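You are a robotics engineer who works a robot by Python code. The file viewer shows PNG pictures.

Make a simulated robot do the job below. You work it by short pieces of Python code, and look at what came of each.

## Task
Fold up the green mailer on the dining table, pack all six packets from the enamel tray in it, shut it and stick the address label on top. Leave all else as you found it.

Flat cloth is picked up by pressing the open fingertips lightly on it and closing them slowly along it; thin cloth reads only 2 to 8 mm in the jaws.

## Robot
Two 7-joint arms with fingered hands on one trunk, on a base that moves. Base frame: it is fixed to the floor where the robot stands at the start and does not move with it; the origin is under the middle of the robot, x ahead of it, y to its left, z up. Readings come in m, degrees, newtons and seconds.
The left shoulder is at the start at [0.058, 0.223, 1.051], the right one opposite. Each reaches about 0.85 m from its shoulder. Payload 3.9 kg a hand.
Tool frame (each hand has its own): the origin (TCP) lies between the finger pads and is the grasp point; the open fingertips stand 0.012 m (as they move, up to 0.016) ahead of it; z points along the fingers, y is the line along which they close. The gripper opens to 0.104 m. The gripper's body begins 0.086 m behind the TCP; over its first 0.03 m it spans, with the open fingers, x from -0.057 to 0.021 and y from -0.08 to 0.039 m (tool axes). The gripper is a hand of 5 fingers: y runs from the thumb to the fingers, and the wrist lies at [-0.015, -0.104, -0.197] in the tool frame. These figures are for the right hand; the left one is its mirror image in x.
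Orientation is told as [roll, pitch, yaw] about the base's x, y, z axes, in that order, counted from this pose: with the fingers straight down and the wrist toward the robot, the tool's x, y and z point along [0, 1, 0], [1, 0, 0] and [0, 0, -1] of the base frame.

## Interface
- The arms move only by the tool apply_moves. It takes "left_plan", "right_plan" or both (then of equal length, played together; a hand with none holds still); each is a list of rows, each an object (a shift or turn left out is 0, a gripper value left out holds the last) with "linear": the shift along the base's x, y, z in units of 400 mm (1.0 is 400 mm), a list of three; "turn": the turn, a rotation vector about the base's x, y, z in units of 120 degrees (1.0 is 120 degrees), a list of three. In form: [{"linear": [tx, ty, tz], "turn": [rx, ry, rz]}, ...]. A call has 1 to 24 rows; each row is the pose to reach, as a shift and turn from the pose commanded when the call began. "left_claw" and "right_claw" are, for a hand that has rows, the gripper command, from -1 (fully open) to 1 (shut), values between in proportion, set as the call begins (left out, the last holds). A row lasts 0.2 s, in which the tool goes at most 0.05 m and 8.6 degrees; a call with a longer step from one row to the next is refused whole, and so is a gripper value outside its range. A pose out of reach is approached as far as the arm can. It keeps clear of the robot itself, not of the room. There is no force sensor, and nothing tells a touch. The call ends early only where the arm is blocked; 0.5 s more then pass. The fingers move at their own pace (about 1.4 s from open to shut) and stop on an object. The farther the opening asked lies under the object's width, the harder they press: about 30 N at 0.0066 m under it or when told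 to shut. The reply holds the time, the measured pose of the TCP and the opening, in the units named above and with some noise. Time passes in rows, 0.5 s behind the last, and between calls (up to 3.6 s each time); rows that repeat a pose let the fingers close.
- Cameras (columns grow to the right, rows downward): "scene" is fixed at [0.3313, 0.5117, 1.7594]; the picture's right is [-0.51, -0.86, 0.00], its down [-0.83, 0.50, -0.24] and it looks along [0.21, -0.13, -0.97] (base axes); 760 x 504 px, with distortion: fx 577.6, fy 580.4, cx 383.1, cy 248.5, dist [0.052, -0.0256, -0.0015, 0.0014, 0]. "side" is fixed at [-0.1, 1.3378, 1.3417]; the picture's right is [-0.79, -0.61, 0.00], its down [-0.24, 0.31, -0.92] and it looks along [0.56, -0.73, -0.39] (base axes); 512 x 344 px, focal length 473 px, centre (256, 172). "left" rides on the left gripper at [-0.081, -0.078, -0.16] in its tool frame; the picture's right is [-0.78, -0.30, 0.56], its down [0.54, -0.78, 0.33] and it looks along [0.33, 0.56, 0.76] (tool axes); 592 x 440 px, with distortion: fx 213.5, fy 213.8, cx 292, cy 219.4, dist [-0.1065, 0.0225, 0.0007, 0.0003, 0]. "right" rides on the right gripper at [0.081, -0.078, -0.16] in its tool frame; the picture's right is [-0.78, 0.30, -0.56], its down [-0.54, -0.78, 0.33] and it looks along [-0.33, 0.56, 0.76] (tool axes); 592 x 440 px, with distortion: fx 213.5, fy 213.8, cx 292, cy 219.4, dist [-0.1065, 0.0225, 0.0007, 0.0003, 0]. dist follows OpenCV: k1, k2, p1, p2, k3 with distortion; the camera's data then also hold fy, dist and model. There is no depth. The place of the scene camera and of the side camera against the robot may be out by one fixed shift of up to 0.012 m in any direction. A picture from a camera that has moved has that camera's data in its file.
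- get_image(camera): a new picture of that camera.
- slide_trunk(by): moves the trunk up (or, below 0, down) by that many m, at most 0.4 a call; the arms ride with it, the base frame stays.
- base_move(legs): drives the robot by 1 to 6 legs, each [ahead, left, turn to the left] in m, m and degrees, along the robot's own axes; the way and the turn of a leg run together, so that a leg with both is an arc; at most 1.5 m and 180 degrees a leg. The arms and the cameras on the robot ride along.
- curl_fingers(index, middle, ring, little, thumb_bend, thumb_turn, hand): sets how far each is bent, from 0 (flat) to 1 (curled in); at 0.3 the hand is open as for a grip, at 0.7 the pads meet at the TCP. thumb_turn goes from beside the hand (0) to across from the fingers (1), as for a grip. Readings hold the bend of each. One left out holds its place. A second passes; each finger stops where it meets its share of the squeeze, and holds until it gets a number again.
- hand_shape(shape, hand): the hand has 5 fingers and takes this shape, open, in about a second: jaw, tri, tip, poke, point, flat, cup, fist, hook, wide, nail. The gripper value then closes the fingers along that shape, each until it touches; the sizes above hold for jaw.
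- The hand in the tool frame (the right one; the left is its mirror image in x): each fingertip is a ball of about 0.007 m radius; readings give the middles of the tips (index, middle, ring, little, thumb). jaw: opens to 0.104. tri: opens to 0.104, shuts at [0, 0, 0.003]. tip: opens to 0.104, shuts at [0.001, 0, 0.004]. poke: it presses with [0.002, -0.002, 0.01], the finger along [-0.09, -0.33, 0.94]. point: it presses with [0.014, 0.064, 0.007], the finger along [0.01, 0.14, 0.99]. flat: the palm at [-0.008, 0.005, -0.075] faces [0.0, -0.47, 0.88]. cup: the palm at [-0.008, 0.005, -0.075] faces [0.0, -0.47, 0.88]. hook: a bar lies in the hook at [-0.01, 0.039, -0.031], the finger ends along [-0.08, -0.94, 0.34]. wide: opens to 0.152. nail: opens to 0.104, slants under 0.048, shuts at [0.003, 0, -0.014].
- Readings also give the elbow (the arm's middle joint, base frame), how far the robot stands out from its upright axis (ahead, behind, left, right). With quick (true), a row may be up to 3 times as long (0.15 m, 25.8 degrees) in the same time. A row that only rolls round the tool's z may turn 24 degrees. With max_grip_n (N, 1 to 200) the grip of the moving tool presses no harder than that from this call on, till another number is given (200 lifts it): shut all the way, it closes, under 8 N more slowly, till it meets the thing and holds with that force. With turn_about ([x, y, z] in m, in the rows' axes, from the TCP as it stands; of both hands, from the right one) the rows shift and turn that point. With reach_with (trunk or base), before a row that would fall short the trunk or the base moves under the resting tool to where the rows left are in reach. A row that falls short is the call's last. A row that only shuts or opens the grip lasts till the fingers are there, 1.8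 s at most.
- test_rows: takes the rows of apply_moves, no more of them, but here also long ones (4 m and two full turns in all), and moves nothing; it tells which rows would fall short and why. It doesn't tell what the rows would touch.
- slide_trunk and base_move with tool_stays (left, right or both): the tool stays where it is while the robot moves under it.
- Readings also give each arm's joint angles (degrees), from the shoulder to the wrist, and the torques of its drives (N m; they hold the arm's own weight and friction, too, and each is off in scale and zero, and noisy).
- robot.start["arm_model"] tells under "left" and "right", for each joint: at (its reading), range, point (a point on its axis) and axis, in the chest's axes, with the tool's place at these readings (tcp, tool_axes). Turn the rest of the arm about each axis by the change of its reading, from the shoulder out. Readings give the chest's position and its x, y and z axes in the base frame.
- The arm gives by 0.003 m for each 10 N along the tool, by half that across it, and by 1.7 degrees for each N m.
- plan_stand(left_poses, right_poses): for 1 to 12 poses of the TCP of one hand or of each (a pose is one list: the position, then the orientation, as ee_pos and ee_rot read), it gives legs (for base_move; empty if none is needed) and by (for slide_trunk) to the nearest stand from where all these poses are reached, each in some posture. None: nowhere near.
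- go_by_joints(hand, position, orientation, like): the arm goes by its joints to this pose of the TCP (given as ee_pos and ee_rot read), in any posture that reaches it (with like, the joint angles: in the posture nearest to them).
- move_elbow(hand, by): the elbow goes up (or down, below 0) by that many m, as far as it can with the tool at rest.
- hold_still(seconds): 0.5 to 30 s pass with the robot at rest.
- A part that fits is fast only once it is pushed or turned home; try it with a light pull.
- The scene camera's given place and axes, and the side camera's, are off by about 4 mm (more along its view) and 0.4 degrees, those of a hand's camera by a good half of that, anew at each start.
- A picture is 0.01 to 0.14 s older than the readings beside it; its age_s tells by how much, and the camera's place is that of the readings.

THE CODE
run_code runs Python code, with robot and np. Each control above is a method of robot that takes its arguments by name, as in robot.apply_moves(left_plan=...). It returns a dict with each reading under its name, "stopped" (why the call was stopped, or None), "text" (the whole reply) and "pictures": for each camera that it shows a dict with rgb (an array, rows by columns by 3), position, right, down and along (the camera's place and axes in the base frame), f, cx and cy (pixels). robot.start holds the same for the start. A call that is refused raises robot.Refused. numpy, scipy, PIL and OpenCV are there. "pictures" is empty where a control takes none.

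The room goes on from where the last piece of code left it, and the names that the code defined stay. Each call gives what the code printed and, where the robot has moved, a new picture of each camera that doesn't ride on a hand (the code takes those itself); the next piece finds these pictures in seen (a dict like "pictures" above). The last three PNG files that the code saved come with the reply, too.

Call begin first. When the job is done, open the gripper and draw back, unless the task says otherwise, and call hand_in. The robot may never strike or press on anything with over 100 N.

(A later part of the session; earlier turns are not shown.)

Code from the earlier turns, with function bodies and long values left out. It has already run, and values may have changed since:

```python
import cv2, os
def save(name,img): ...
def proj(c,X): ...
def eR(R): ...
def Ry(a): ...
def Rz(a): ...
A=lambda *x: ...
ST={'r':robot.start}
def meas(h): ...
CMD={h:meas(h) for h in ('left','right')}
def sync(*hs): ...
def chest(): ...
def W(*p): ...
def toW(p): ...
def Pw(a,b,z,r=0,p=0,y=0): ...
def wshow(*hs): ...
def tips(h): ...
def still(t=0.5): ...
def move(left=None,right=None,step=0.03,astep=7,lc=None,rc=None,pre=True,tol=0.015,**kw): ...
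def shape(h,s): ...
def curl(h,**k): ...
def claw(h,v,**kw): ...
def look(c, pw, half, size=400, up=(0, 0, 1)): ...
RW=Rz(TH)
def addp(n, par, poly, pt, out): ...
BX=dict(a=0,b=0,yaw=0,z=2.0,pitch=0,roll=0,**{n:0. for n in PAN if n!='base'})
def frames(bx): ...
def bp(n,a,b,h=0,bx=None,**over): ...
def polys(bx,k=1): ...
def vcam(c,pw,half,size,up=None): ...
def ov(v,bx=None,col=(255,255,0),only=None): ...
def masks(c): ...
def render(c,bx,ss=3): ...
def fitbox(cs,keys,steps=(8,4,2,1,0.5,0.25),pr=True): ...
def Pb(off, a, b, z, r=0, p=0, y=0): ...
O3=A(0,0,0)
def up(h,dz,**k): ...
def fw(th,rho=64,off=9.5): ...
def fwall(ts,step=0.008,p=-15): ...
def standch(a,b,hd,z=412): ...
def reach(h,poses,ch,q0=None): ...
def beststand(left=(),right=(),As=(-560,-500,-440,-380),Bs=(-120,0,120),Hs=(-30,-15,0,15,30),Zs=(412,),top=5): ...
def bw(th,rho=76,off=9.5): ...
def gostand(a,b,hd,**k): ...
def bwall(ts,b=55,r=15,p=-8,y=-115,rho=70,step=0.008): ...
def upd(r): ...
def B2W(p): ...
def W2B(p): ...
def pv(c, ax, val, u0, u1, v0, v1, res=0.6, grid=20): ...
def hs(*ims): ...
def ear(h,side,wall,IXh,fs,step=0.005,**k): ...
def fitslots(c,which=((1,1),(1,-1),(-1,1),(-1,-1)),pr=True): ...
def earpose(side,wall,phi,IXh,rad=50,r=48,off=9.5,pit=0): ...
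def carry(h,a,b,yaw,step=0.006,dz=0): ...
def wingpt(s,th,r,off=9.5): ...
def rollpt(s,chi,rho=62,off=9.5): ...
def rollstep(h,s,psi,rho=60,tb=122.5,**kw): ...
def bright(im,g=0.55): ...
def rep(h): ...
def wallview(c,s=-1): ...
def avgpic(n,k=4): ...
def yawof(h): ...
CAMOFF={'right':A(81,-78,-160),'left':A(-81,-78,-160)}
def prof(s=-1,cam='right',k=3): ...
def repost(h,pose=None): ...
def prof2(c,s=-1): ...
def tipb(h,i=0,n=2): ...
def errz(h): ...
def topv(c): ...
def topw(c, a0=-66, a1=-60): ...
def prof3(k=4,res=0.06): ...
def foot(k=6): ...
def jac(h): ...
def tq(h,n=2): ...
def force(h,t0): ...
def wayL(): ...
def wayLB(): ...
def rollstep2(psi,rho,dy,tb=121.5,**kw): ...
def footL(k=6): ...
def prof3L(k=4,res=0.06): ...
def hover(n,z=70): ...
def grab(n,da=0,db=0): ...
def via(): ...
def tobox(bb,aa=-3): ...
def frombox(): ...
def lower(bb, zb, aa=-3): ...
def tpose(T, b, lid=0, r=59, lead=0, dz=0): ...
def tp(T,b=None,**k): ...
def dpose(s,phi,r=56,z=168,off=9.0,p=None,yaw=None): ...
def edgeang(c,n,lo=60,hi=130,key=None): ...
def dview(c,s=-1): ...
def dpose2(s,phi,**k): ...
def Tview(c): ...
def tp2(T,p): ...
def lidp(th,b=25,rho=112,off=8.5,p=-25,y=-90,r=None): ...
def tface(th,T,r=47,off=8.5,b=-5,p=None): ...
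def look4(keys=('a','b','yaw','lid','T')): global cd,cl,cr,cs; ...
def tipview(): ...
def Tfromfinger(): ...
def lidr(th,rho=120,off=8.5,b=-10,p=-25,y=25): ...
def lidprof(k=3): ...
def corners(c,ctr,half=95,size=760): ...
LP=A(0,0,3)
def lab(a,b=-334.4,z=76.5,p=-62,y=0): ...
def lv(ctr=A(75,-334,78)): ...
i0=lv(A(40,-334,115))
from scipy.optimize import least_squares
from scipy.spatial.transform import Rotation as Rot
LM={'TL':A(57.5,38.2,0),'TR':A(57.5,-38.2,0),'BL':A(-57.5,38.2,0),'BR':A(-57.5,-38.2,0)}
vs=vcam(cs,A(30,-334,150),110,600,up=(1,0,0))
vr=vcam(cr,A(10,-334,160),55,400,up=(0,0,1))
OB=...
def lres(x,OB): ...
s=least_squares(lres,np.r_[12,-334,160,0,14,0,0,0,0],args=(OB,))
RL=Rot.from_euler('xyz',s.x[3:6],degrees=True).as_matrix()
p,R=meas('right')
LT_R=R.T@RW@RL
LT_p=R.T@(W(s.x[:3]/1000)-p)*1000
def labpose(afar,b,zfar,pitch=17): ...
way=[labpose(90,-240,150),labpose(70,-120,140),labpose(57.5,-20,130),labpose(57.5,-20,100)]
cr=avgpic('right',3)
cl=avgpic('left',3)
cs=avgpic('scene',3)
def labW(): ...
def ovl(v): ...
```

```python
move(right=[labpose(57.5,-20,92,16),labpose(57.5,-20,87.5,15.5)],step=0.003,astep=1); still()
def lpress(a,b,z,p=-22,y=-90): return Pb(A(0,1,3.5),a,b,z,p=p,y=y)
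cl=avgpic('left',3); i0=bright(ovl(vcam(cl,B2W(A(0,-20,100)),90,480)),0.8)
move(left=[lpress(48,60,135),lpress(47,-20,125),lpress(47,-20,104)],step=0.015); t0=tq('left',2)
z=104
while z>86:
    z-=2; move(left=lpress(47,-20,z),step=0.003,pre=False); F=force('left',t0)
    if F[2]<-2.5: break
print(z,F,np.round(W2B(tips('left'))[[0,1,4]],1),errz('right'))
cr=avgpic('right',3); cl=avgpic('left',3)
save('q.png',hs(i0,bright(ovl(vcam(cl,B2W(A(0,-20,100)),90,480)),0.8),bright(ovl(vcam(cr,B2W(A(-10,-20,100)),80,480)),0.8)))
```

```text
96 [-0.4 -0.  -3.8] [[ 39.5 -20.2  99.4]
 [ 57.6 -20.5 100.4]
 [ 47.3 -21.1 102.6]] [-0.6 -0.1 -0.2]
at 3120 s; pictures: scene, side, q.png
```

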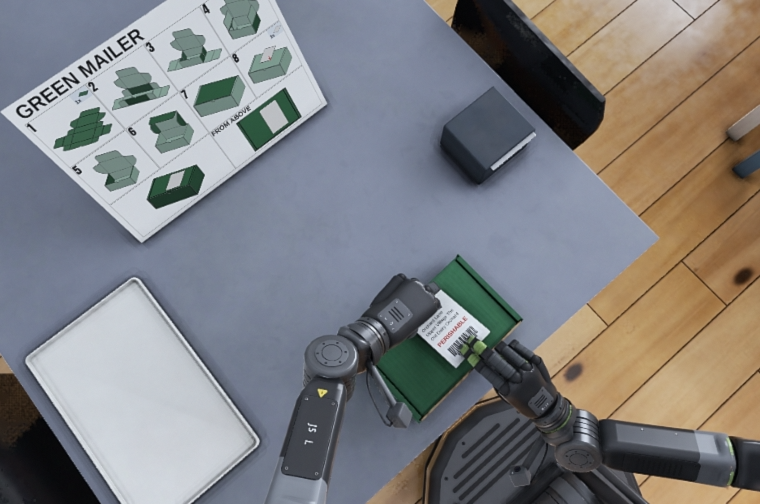

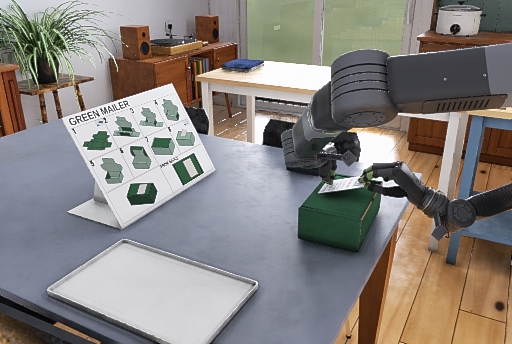

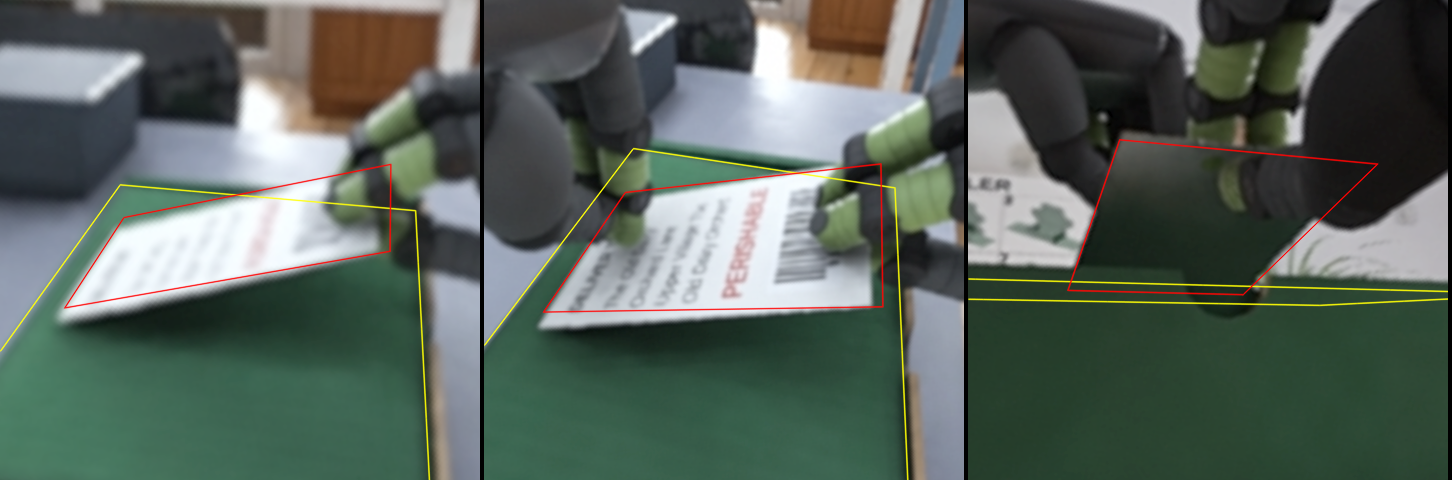

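```python
print(ST['r']['right_bend'])
curl('right',index=0.45,middle=0.45); still(1); print(ST['r']['right_bend'],np.round(W2B(tips('right'))[[0,1,4]],1))
i0=bright(vcam(avgpic('left',2),B2W(A(0,-20,100)),90,440)['rgb'],0.8)
p,R=CMD['right']; ax=RW@Rz(BX['yaw'])
move(right=[(p+ax@A(-0.012,0,0.001),R),(p+ax@A(-0.03,0,0.002),R)],step=0.003); still()
i1=bright(vcam(avgpic('left',2),B2W(A(0,-20,100)),90,440)['rgb'],0.8)
move(right=[(p+ax@A(-0.055,0,0.012),R)],step=0.008); still()
i2=bright(vcam(avgpic('left',2),B2W(A(0,-20,100)),90,440)['rgb'],0.8); print(force('left',t0),np.round(W2B(tips('left'))[[0,1,4]],1))
save('q.png',hs(i0,i1,i2))
```

```text
[0.7, 0.71, 1.0, 1.0, 0.71, 1.0]
[0.5, 0.48, 1.0, 1.0, 0.72, 1.0] [[-32.6  -3.5 149.9]
 [-30.9 -19.5 151.3]
 [-41.  -19.8 112. ]]
[ 0.1 -0.7 -1. ] [[ 40.  -19.9  97.6]
 [ 58.1 -20.2  98.6]
 [ 47.8 -20.8 100.8]]
at 3129 s; pictures: scene, side, q.png
```

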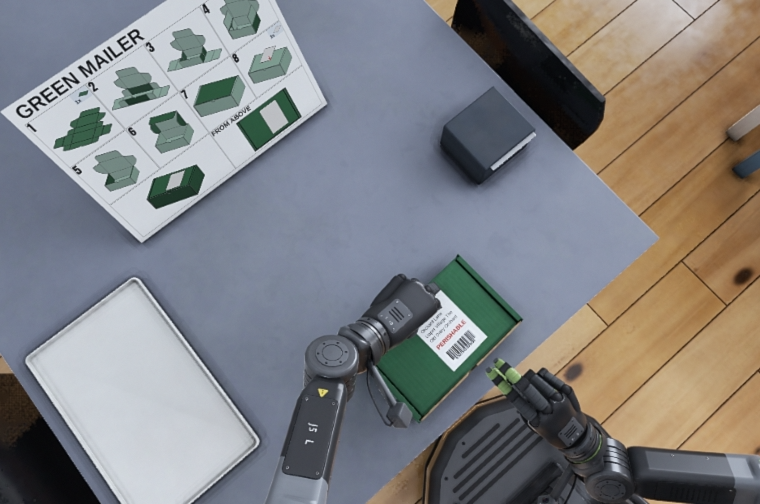

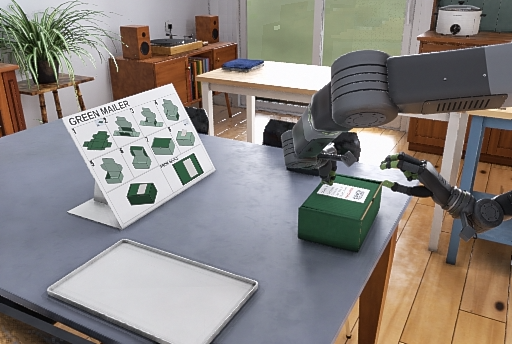

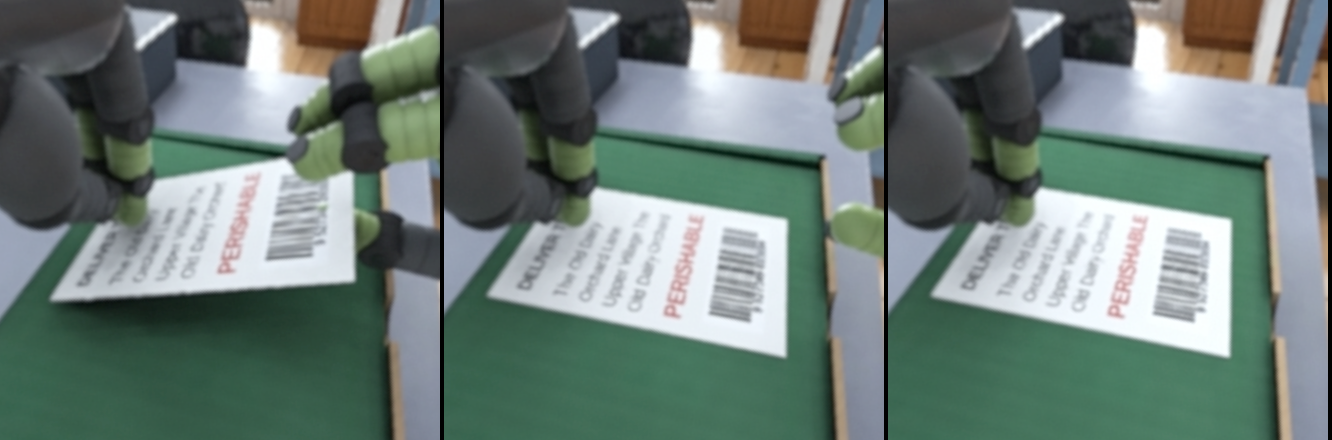

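```python
p,R=CMD['right']
move(right=[(p+ax@A(-0.01,-0.03,0.04),R),Pw(-120,-230,190,p=-55,y=20)],step=0.02); wshow('right')
for a,b in ((42,-20),(0,-20),(-42,-20),(-42,5),(0,5),(42,5),(42,-45),(0,-45),(-42,-45)):
    move(left=[lpress(a,b,102)],step=0.012,pre=False) if False else None
    pc,Rc=CMD['left']; zc=W2B(toW(pc)*1000)[2]
    up('left',max(0,106-zc),step=0.006,pre=False) if zc<105 else None
    move(left=lpress(a,b,101),step=0.015); t0=tq('left',2); z=94
    while z>76:
        z-=3; move(left=lpress(a,b,z),step=0.003,pre=False); F=force('left',t0)
        if F[2]<-7: break
    still(2); print(a,b,z,F,np.round(W2B(tips('left'))[0],1))
up('left',25,step=0.006); still()
cl=avgpic('left',3); cs=avgpic('scene',3)
save('q.png',hs(bright(vcam(cl,B2W(A(0,-20,85)),100,520)['rgb'],0.9),vcam(cs,B2W(A(0,0,85)),150,520)['rgb']))
```

```text
right [-119.6 -231.1  188.5] [  0.1 -55.2  19.8] err [ 0.4 -1.1 -1.5] 0.2 w 0.0306 q [-24  43 -10 127 108  11 -76] el [-590 -462  237]
42 -20 82 [  0.6   0.1 -11.2] [ 32.8 -20.7  90.1]
0 -20 82 [ 0.1 -0.6 -9.8] [ -7.3 -19.9  89.1]
-42 -20 79 [ -1.    0.4 -12.8] [-50.5 -21.   87.8]
-42 5 82 [-1.4  1.1 -7.4] [-49.7   4.5  87.6]
0 5 82 [  1.7  -2.3 -10.8] [-7.5  5.3 90. ]
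42 5 85 [-0.8 -0.4 -8.1] [33.7  5.5 89.6]
42 -45 85 [ 0.2 -2.1 -8.2] [ 35.1 -45.2  90.5]
0 -45 82 [  1.   -0.2 -10.7] [ -8.3 -45.2  89.8]
-42 -45 82 [-0.7  0.  -8.5] [-49.9 -45.5  88.2]
at 3239 s; pictures: scene, side, q.png
```

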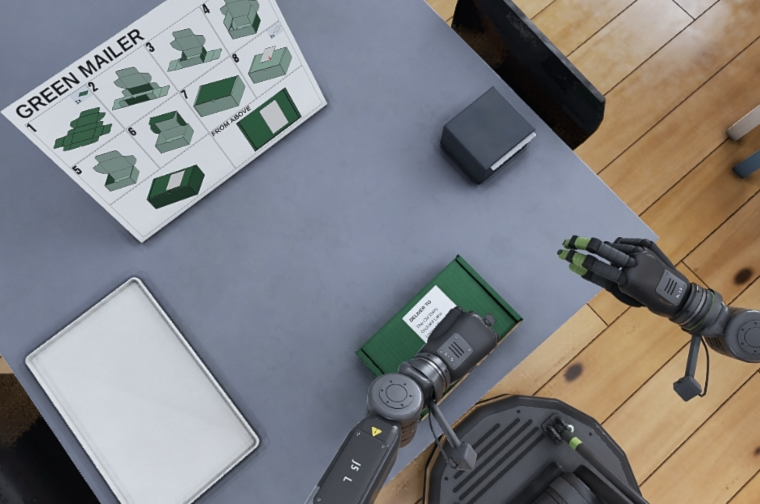

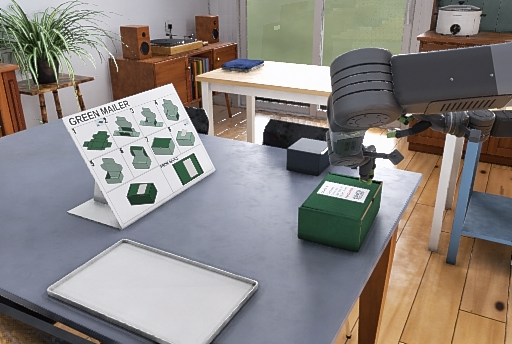

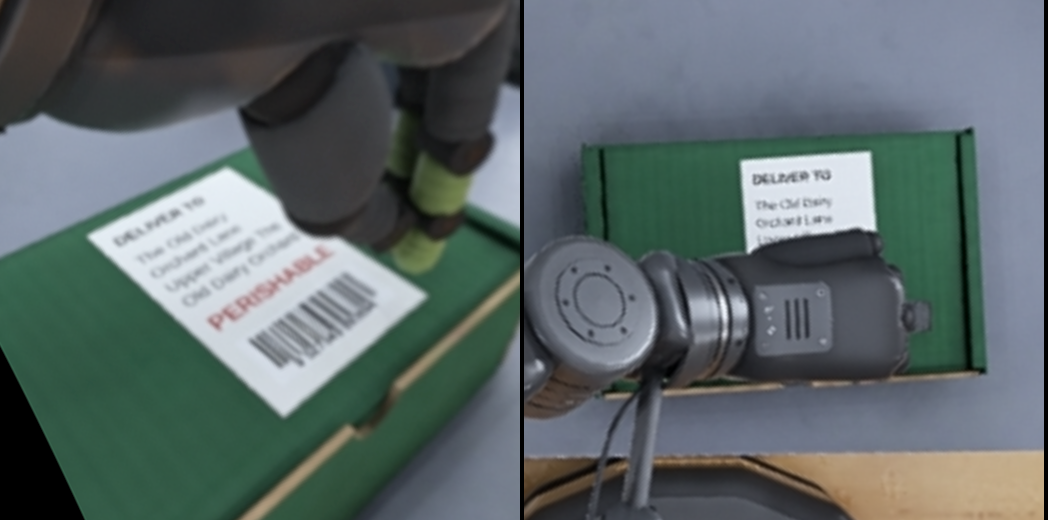

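```python
def topshot():
    return pv(avgpic('scene',8),'z',83,-125,125,-85,85,res=0.35,grid=500)
park=Pb(O3,0,190,170,p=-25,y=-75)
move(left=park,step=0.03); still(); b0=topshot()
move(left=[lpress(0,-20,135),lpress(0,-20,100)],step=0.025); t0=tq('left',2); z=93
while z>80:
    z-=1.5; move(left=lpress(0,-20,z),step=0.003,pre=False); F=force('left',t0)
    if F[2]<-3: break
print(z,F,tipb('left'))
move(left=lpress(0,-10,z),step=0.002,pre=False); print(force('left',t0),tipb('left'))
up('left',30,step=0.006); move(left=park,step=0.03); still(); b1=topshot()
def edges(im):
    g=im.astype(float); w=(g.min(2)>170); w[:12]=0; w[:,:25]=0; gr=(g[...,1]-g[...,2]>12)&(g[...,1]-g[...,0]>25)
    r=slice(200,290); cw_=np.where(w[r].mean(0)>0.3)[0]; cg=np.where(gr[r].mean(0)>0.5)[0]
    return [round(125-0.35*x,1) for x in (cg[0],cw_[0],cw_[-1],cg[-1])]
print(edges(b0),edges(b1))
save('q.png',hs(b0,b1))
```

```text
85.5 [-1.1  2.7 -3.6] [ -7.0436 -19.3821  89.8385]
[-0.2  3.6 -4.8] [ -6.9829 -11.4109  88.8476]
[np.float64(111.4), np.float64(20.7), np.float64(-55.2), np.float64(-115.4)] [np.float64(111.4), np.float64(20.7), np.float64(-55.2), np.float64(-115.4)]
at 3263 s; pictures: scene, side, q.png
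```

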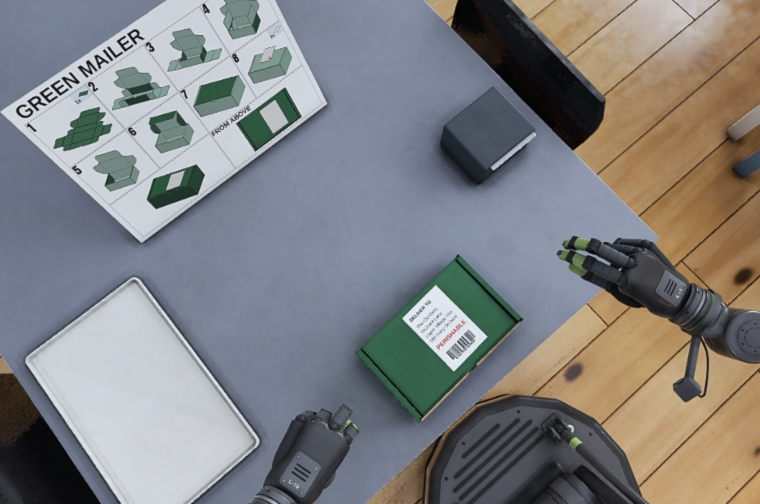

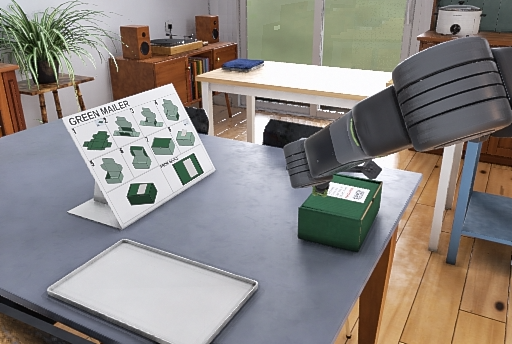

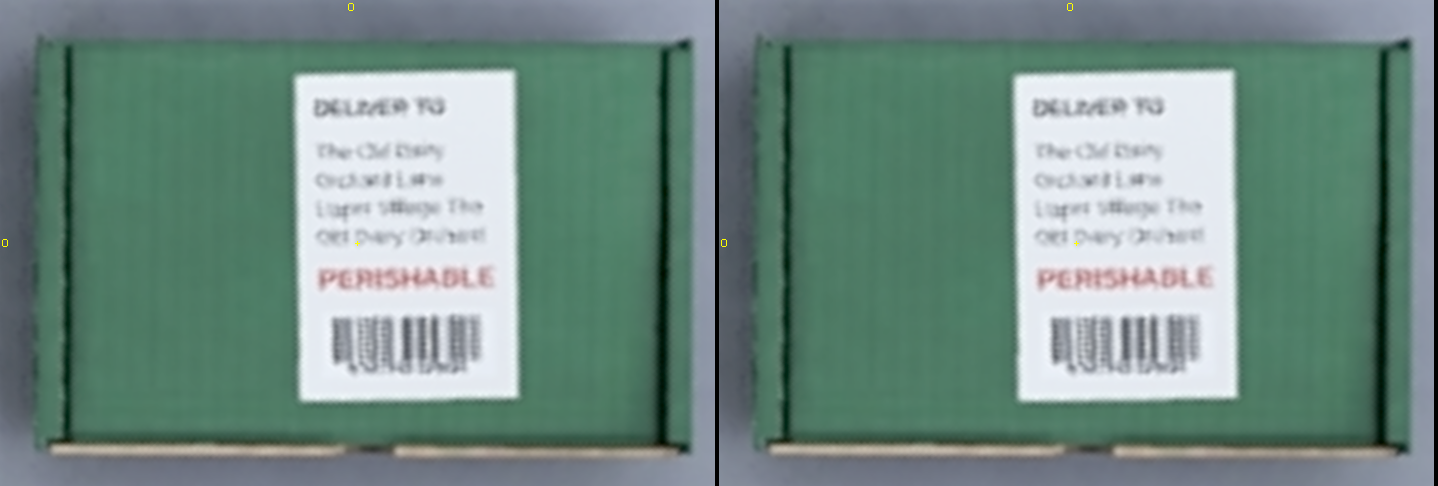

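```python
shape('right','fist'); shape('left','fist')
move(left=[Pb(O3,-20,230,170,p=-25,y=-50),Pb(O3,0,250,130,p=-35,y=-5),Pb(CAMOFF['left'],-185,115,110,p=-50,y=8),Pb(CAMOFF['left'],-125,108,88,p=-55,y=10)],step=0.02)
move(right=[Pb(CAMOFF['right'],-190,-150,160,p=-50,y=0),Pb(CAMOFF['right'],-175,-115,110,p=-52,y=-8),Pb(CAMOFF['right'],-125,-110,88,p=-55,y=-10)],step=0.02); still()
cl=avgpic('left',5); cr=avgpic('right',5)
save('q.png',hs(bright(pv(cl,'a',-70,88,122,72,95,res=0.05,grid=5),0.6),bright(pv(cr,'a',-70,-124,-90,72,95,res=0.05,grid=5),0.6)))
save('p.png',hs(bright(cl['rgb'],0.8),bright(cr['rgb'],0.8)))
```

```text
at 3274 s; pictures: scene, side, q.png, p.png
```

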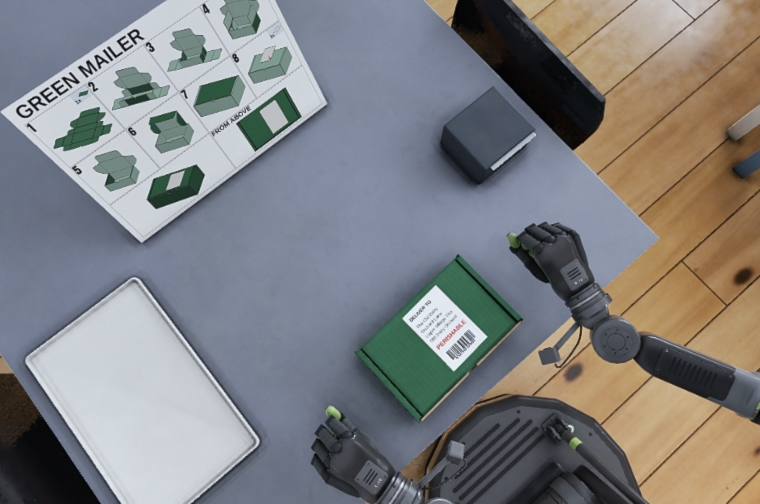

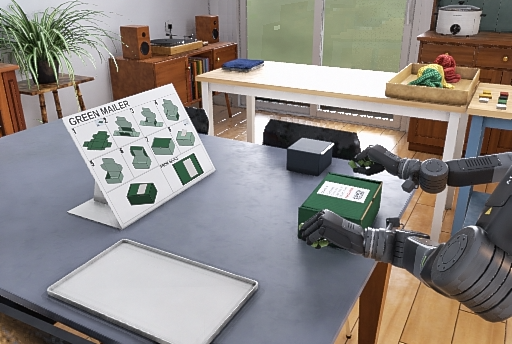

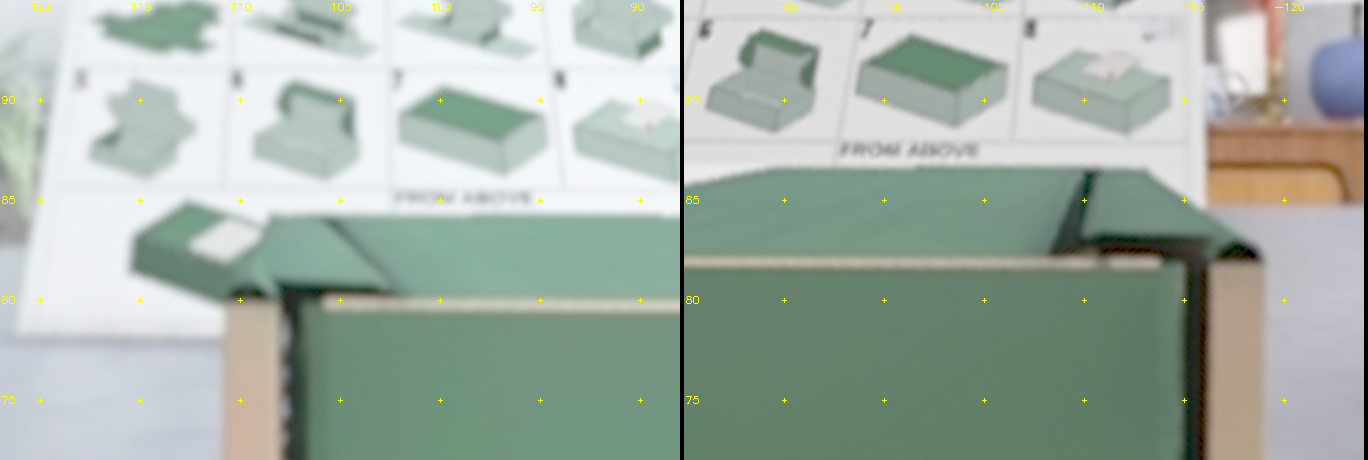

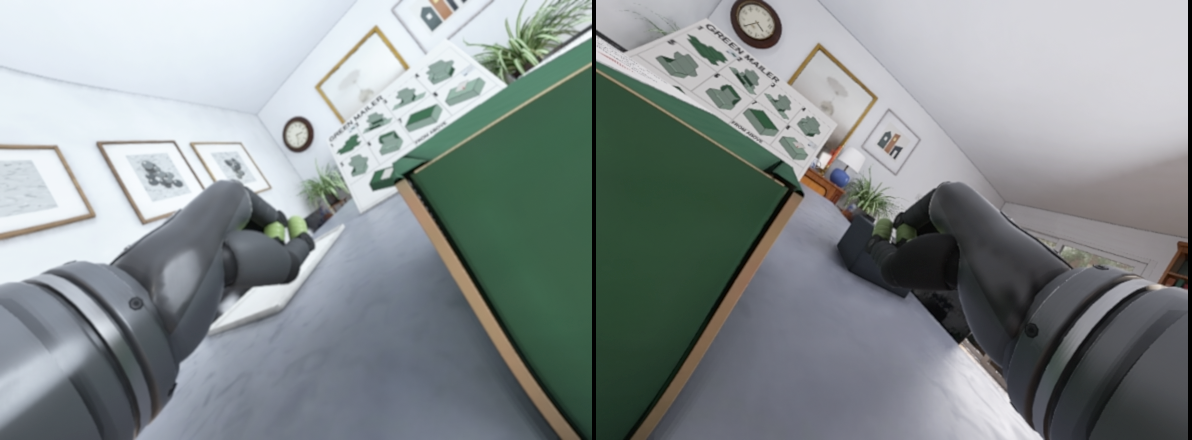

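```python
move(left=[Pb(CAMOFF['left'],-150,150,150,p=-50,y=8),Pw(-20,290,220,p=-35,y=-10)],right=[Pb(CAMOFF['right'],-150,-150,150,p=-50,y=-8),Pw(-20,-320,220,p=-35,y=10)],step=0.02)
shape('left','jaw'); shape('right','jaw'); claw('left',-1); claw('right',-1); still(1)
upd(robot.base_move(legs=[[-0.25,0,0]])); sync(); still(20); wshow()
cs=avgpic('scene',4); cd=avgpic('side',4)
s0=robot.start['pictures']
save('q.png',np.vstack([hs(s0['scene']['rgb'],cv2.resize(s0['side']['rgb'],(750,504))),hs(cs['rgb'],cv2.resize(cd['rgb'],(750,504)))]))
```

```text
left [-267.8  291.   220.4] [ -0.  -34.8  -9.8] err [ 1.4  0.8 -1.5] 0.1 w 0.0981 q [ 46  78 -71 120 -12 -31  92] el [-686  518  416]
right [-268.5 -318.3  217.8] [  0.1 -35.1  10.2] err [ 1.4  1.6 -1.7] 0.0 w 0.0979 q [ 69  77 -96 120 164  34 -80] el [-671 -559  436]
at 3304 s; pictures: scene, side, q.png
```

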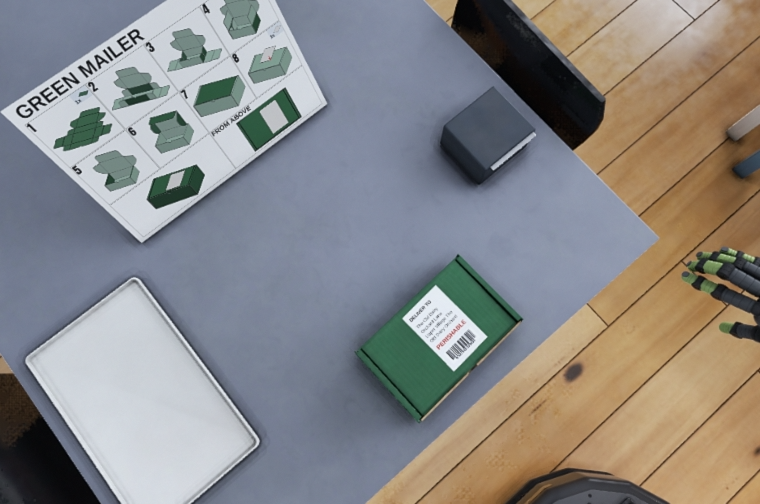

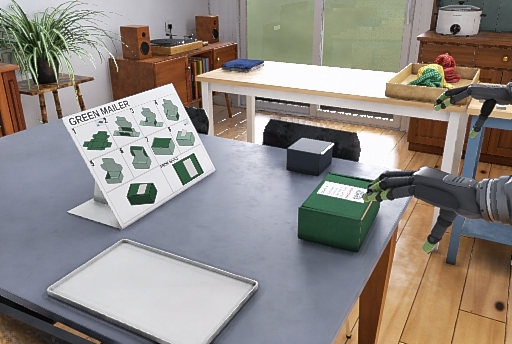

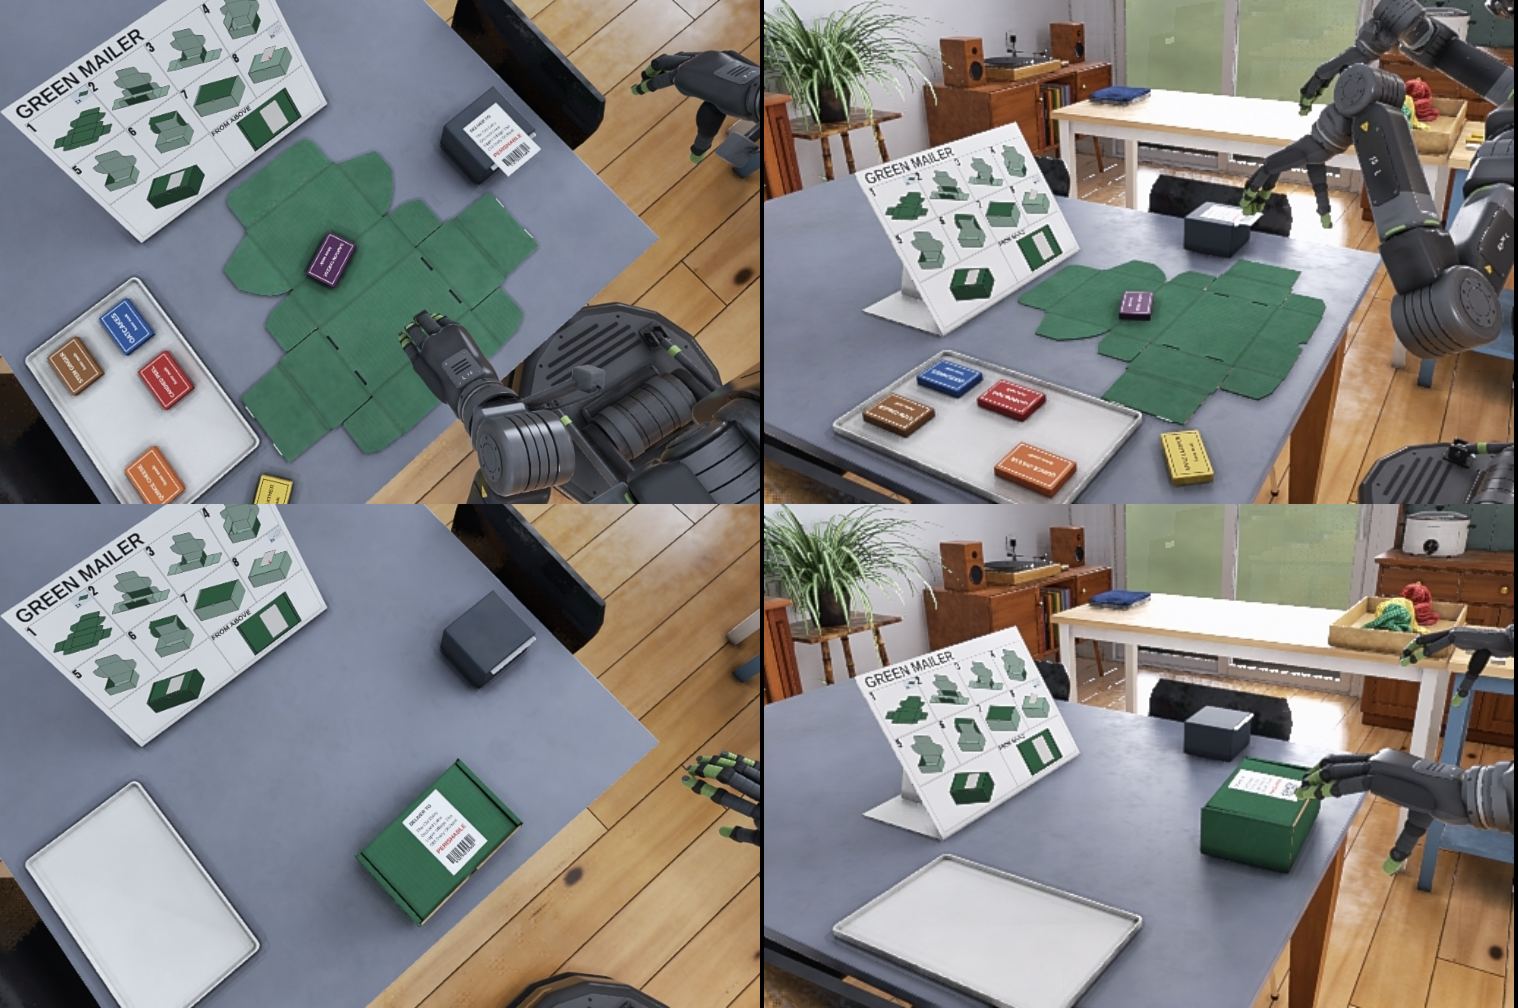

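Request:
hand_in()

```text
Handed in.
```

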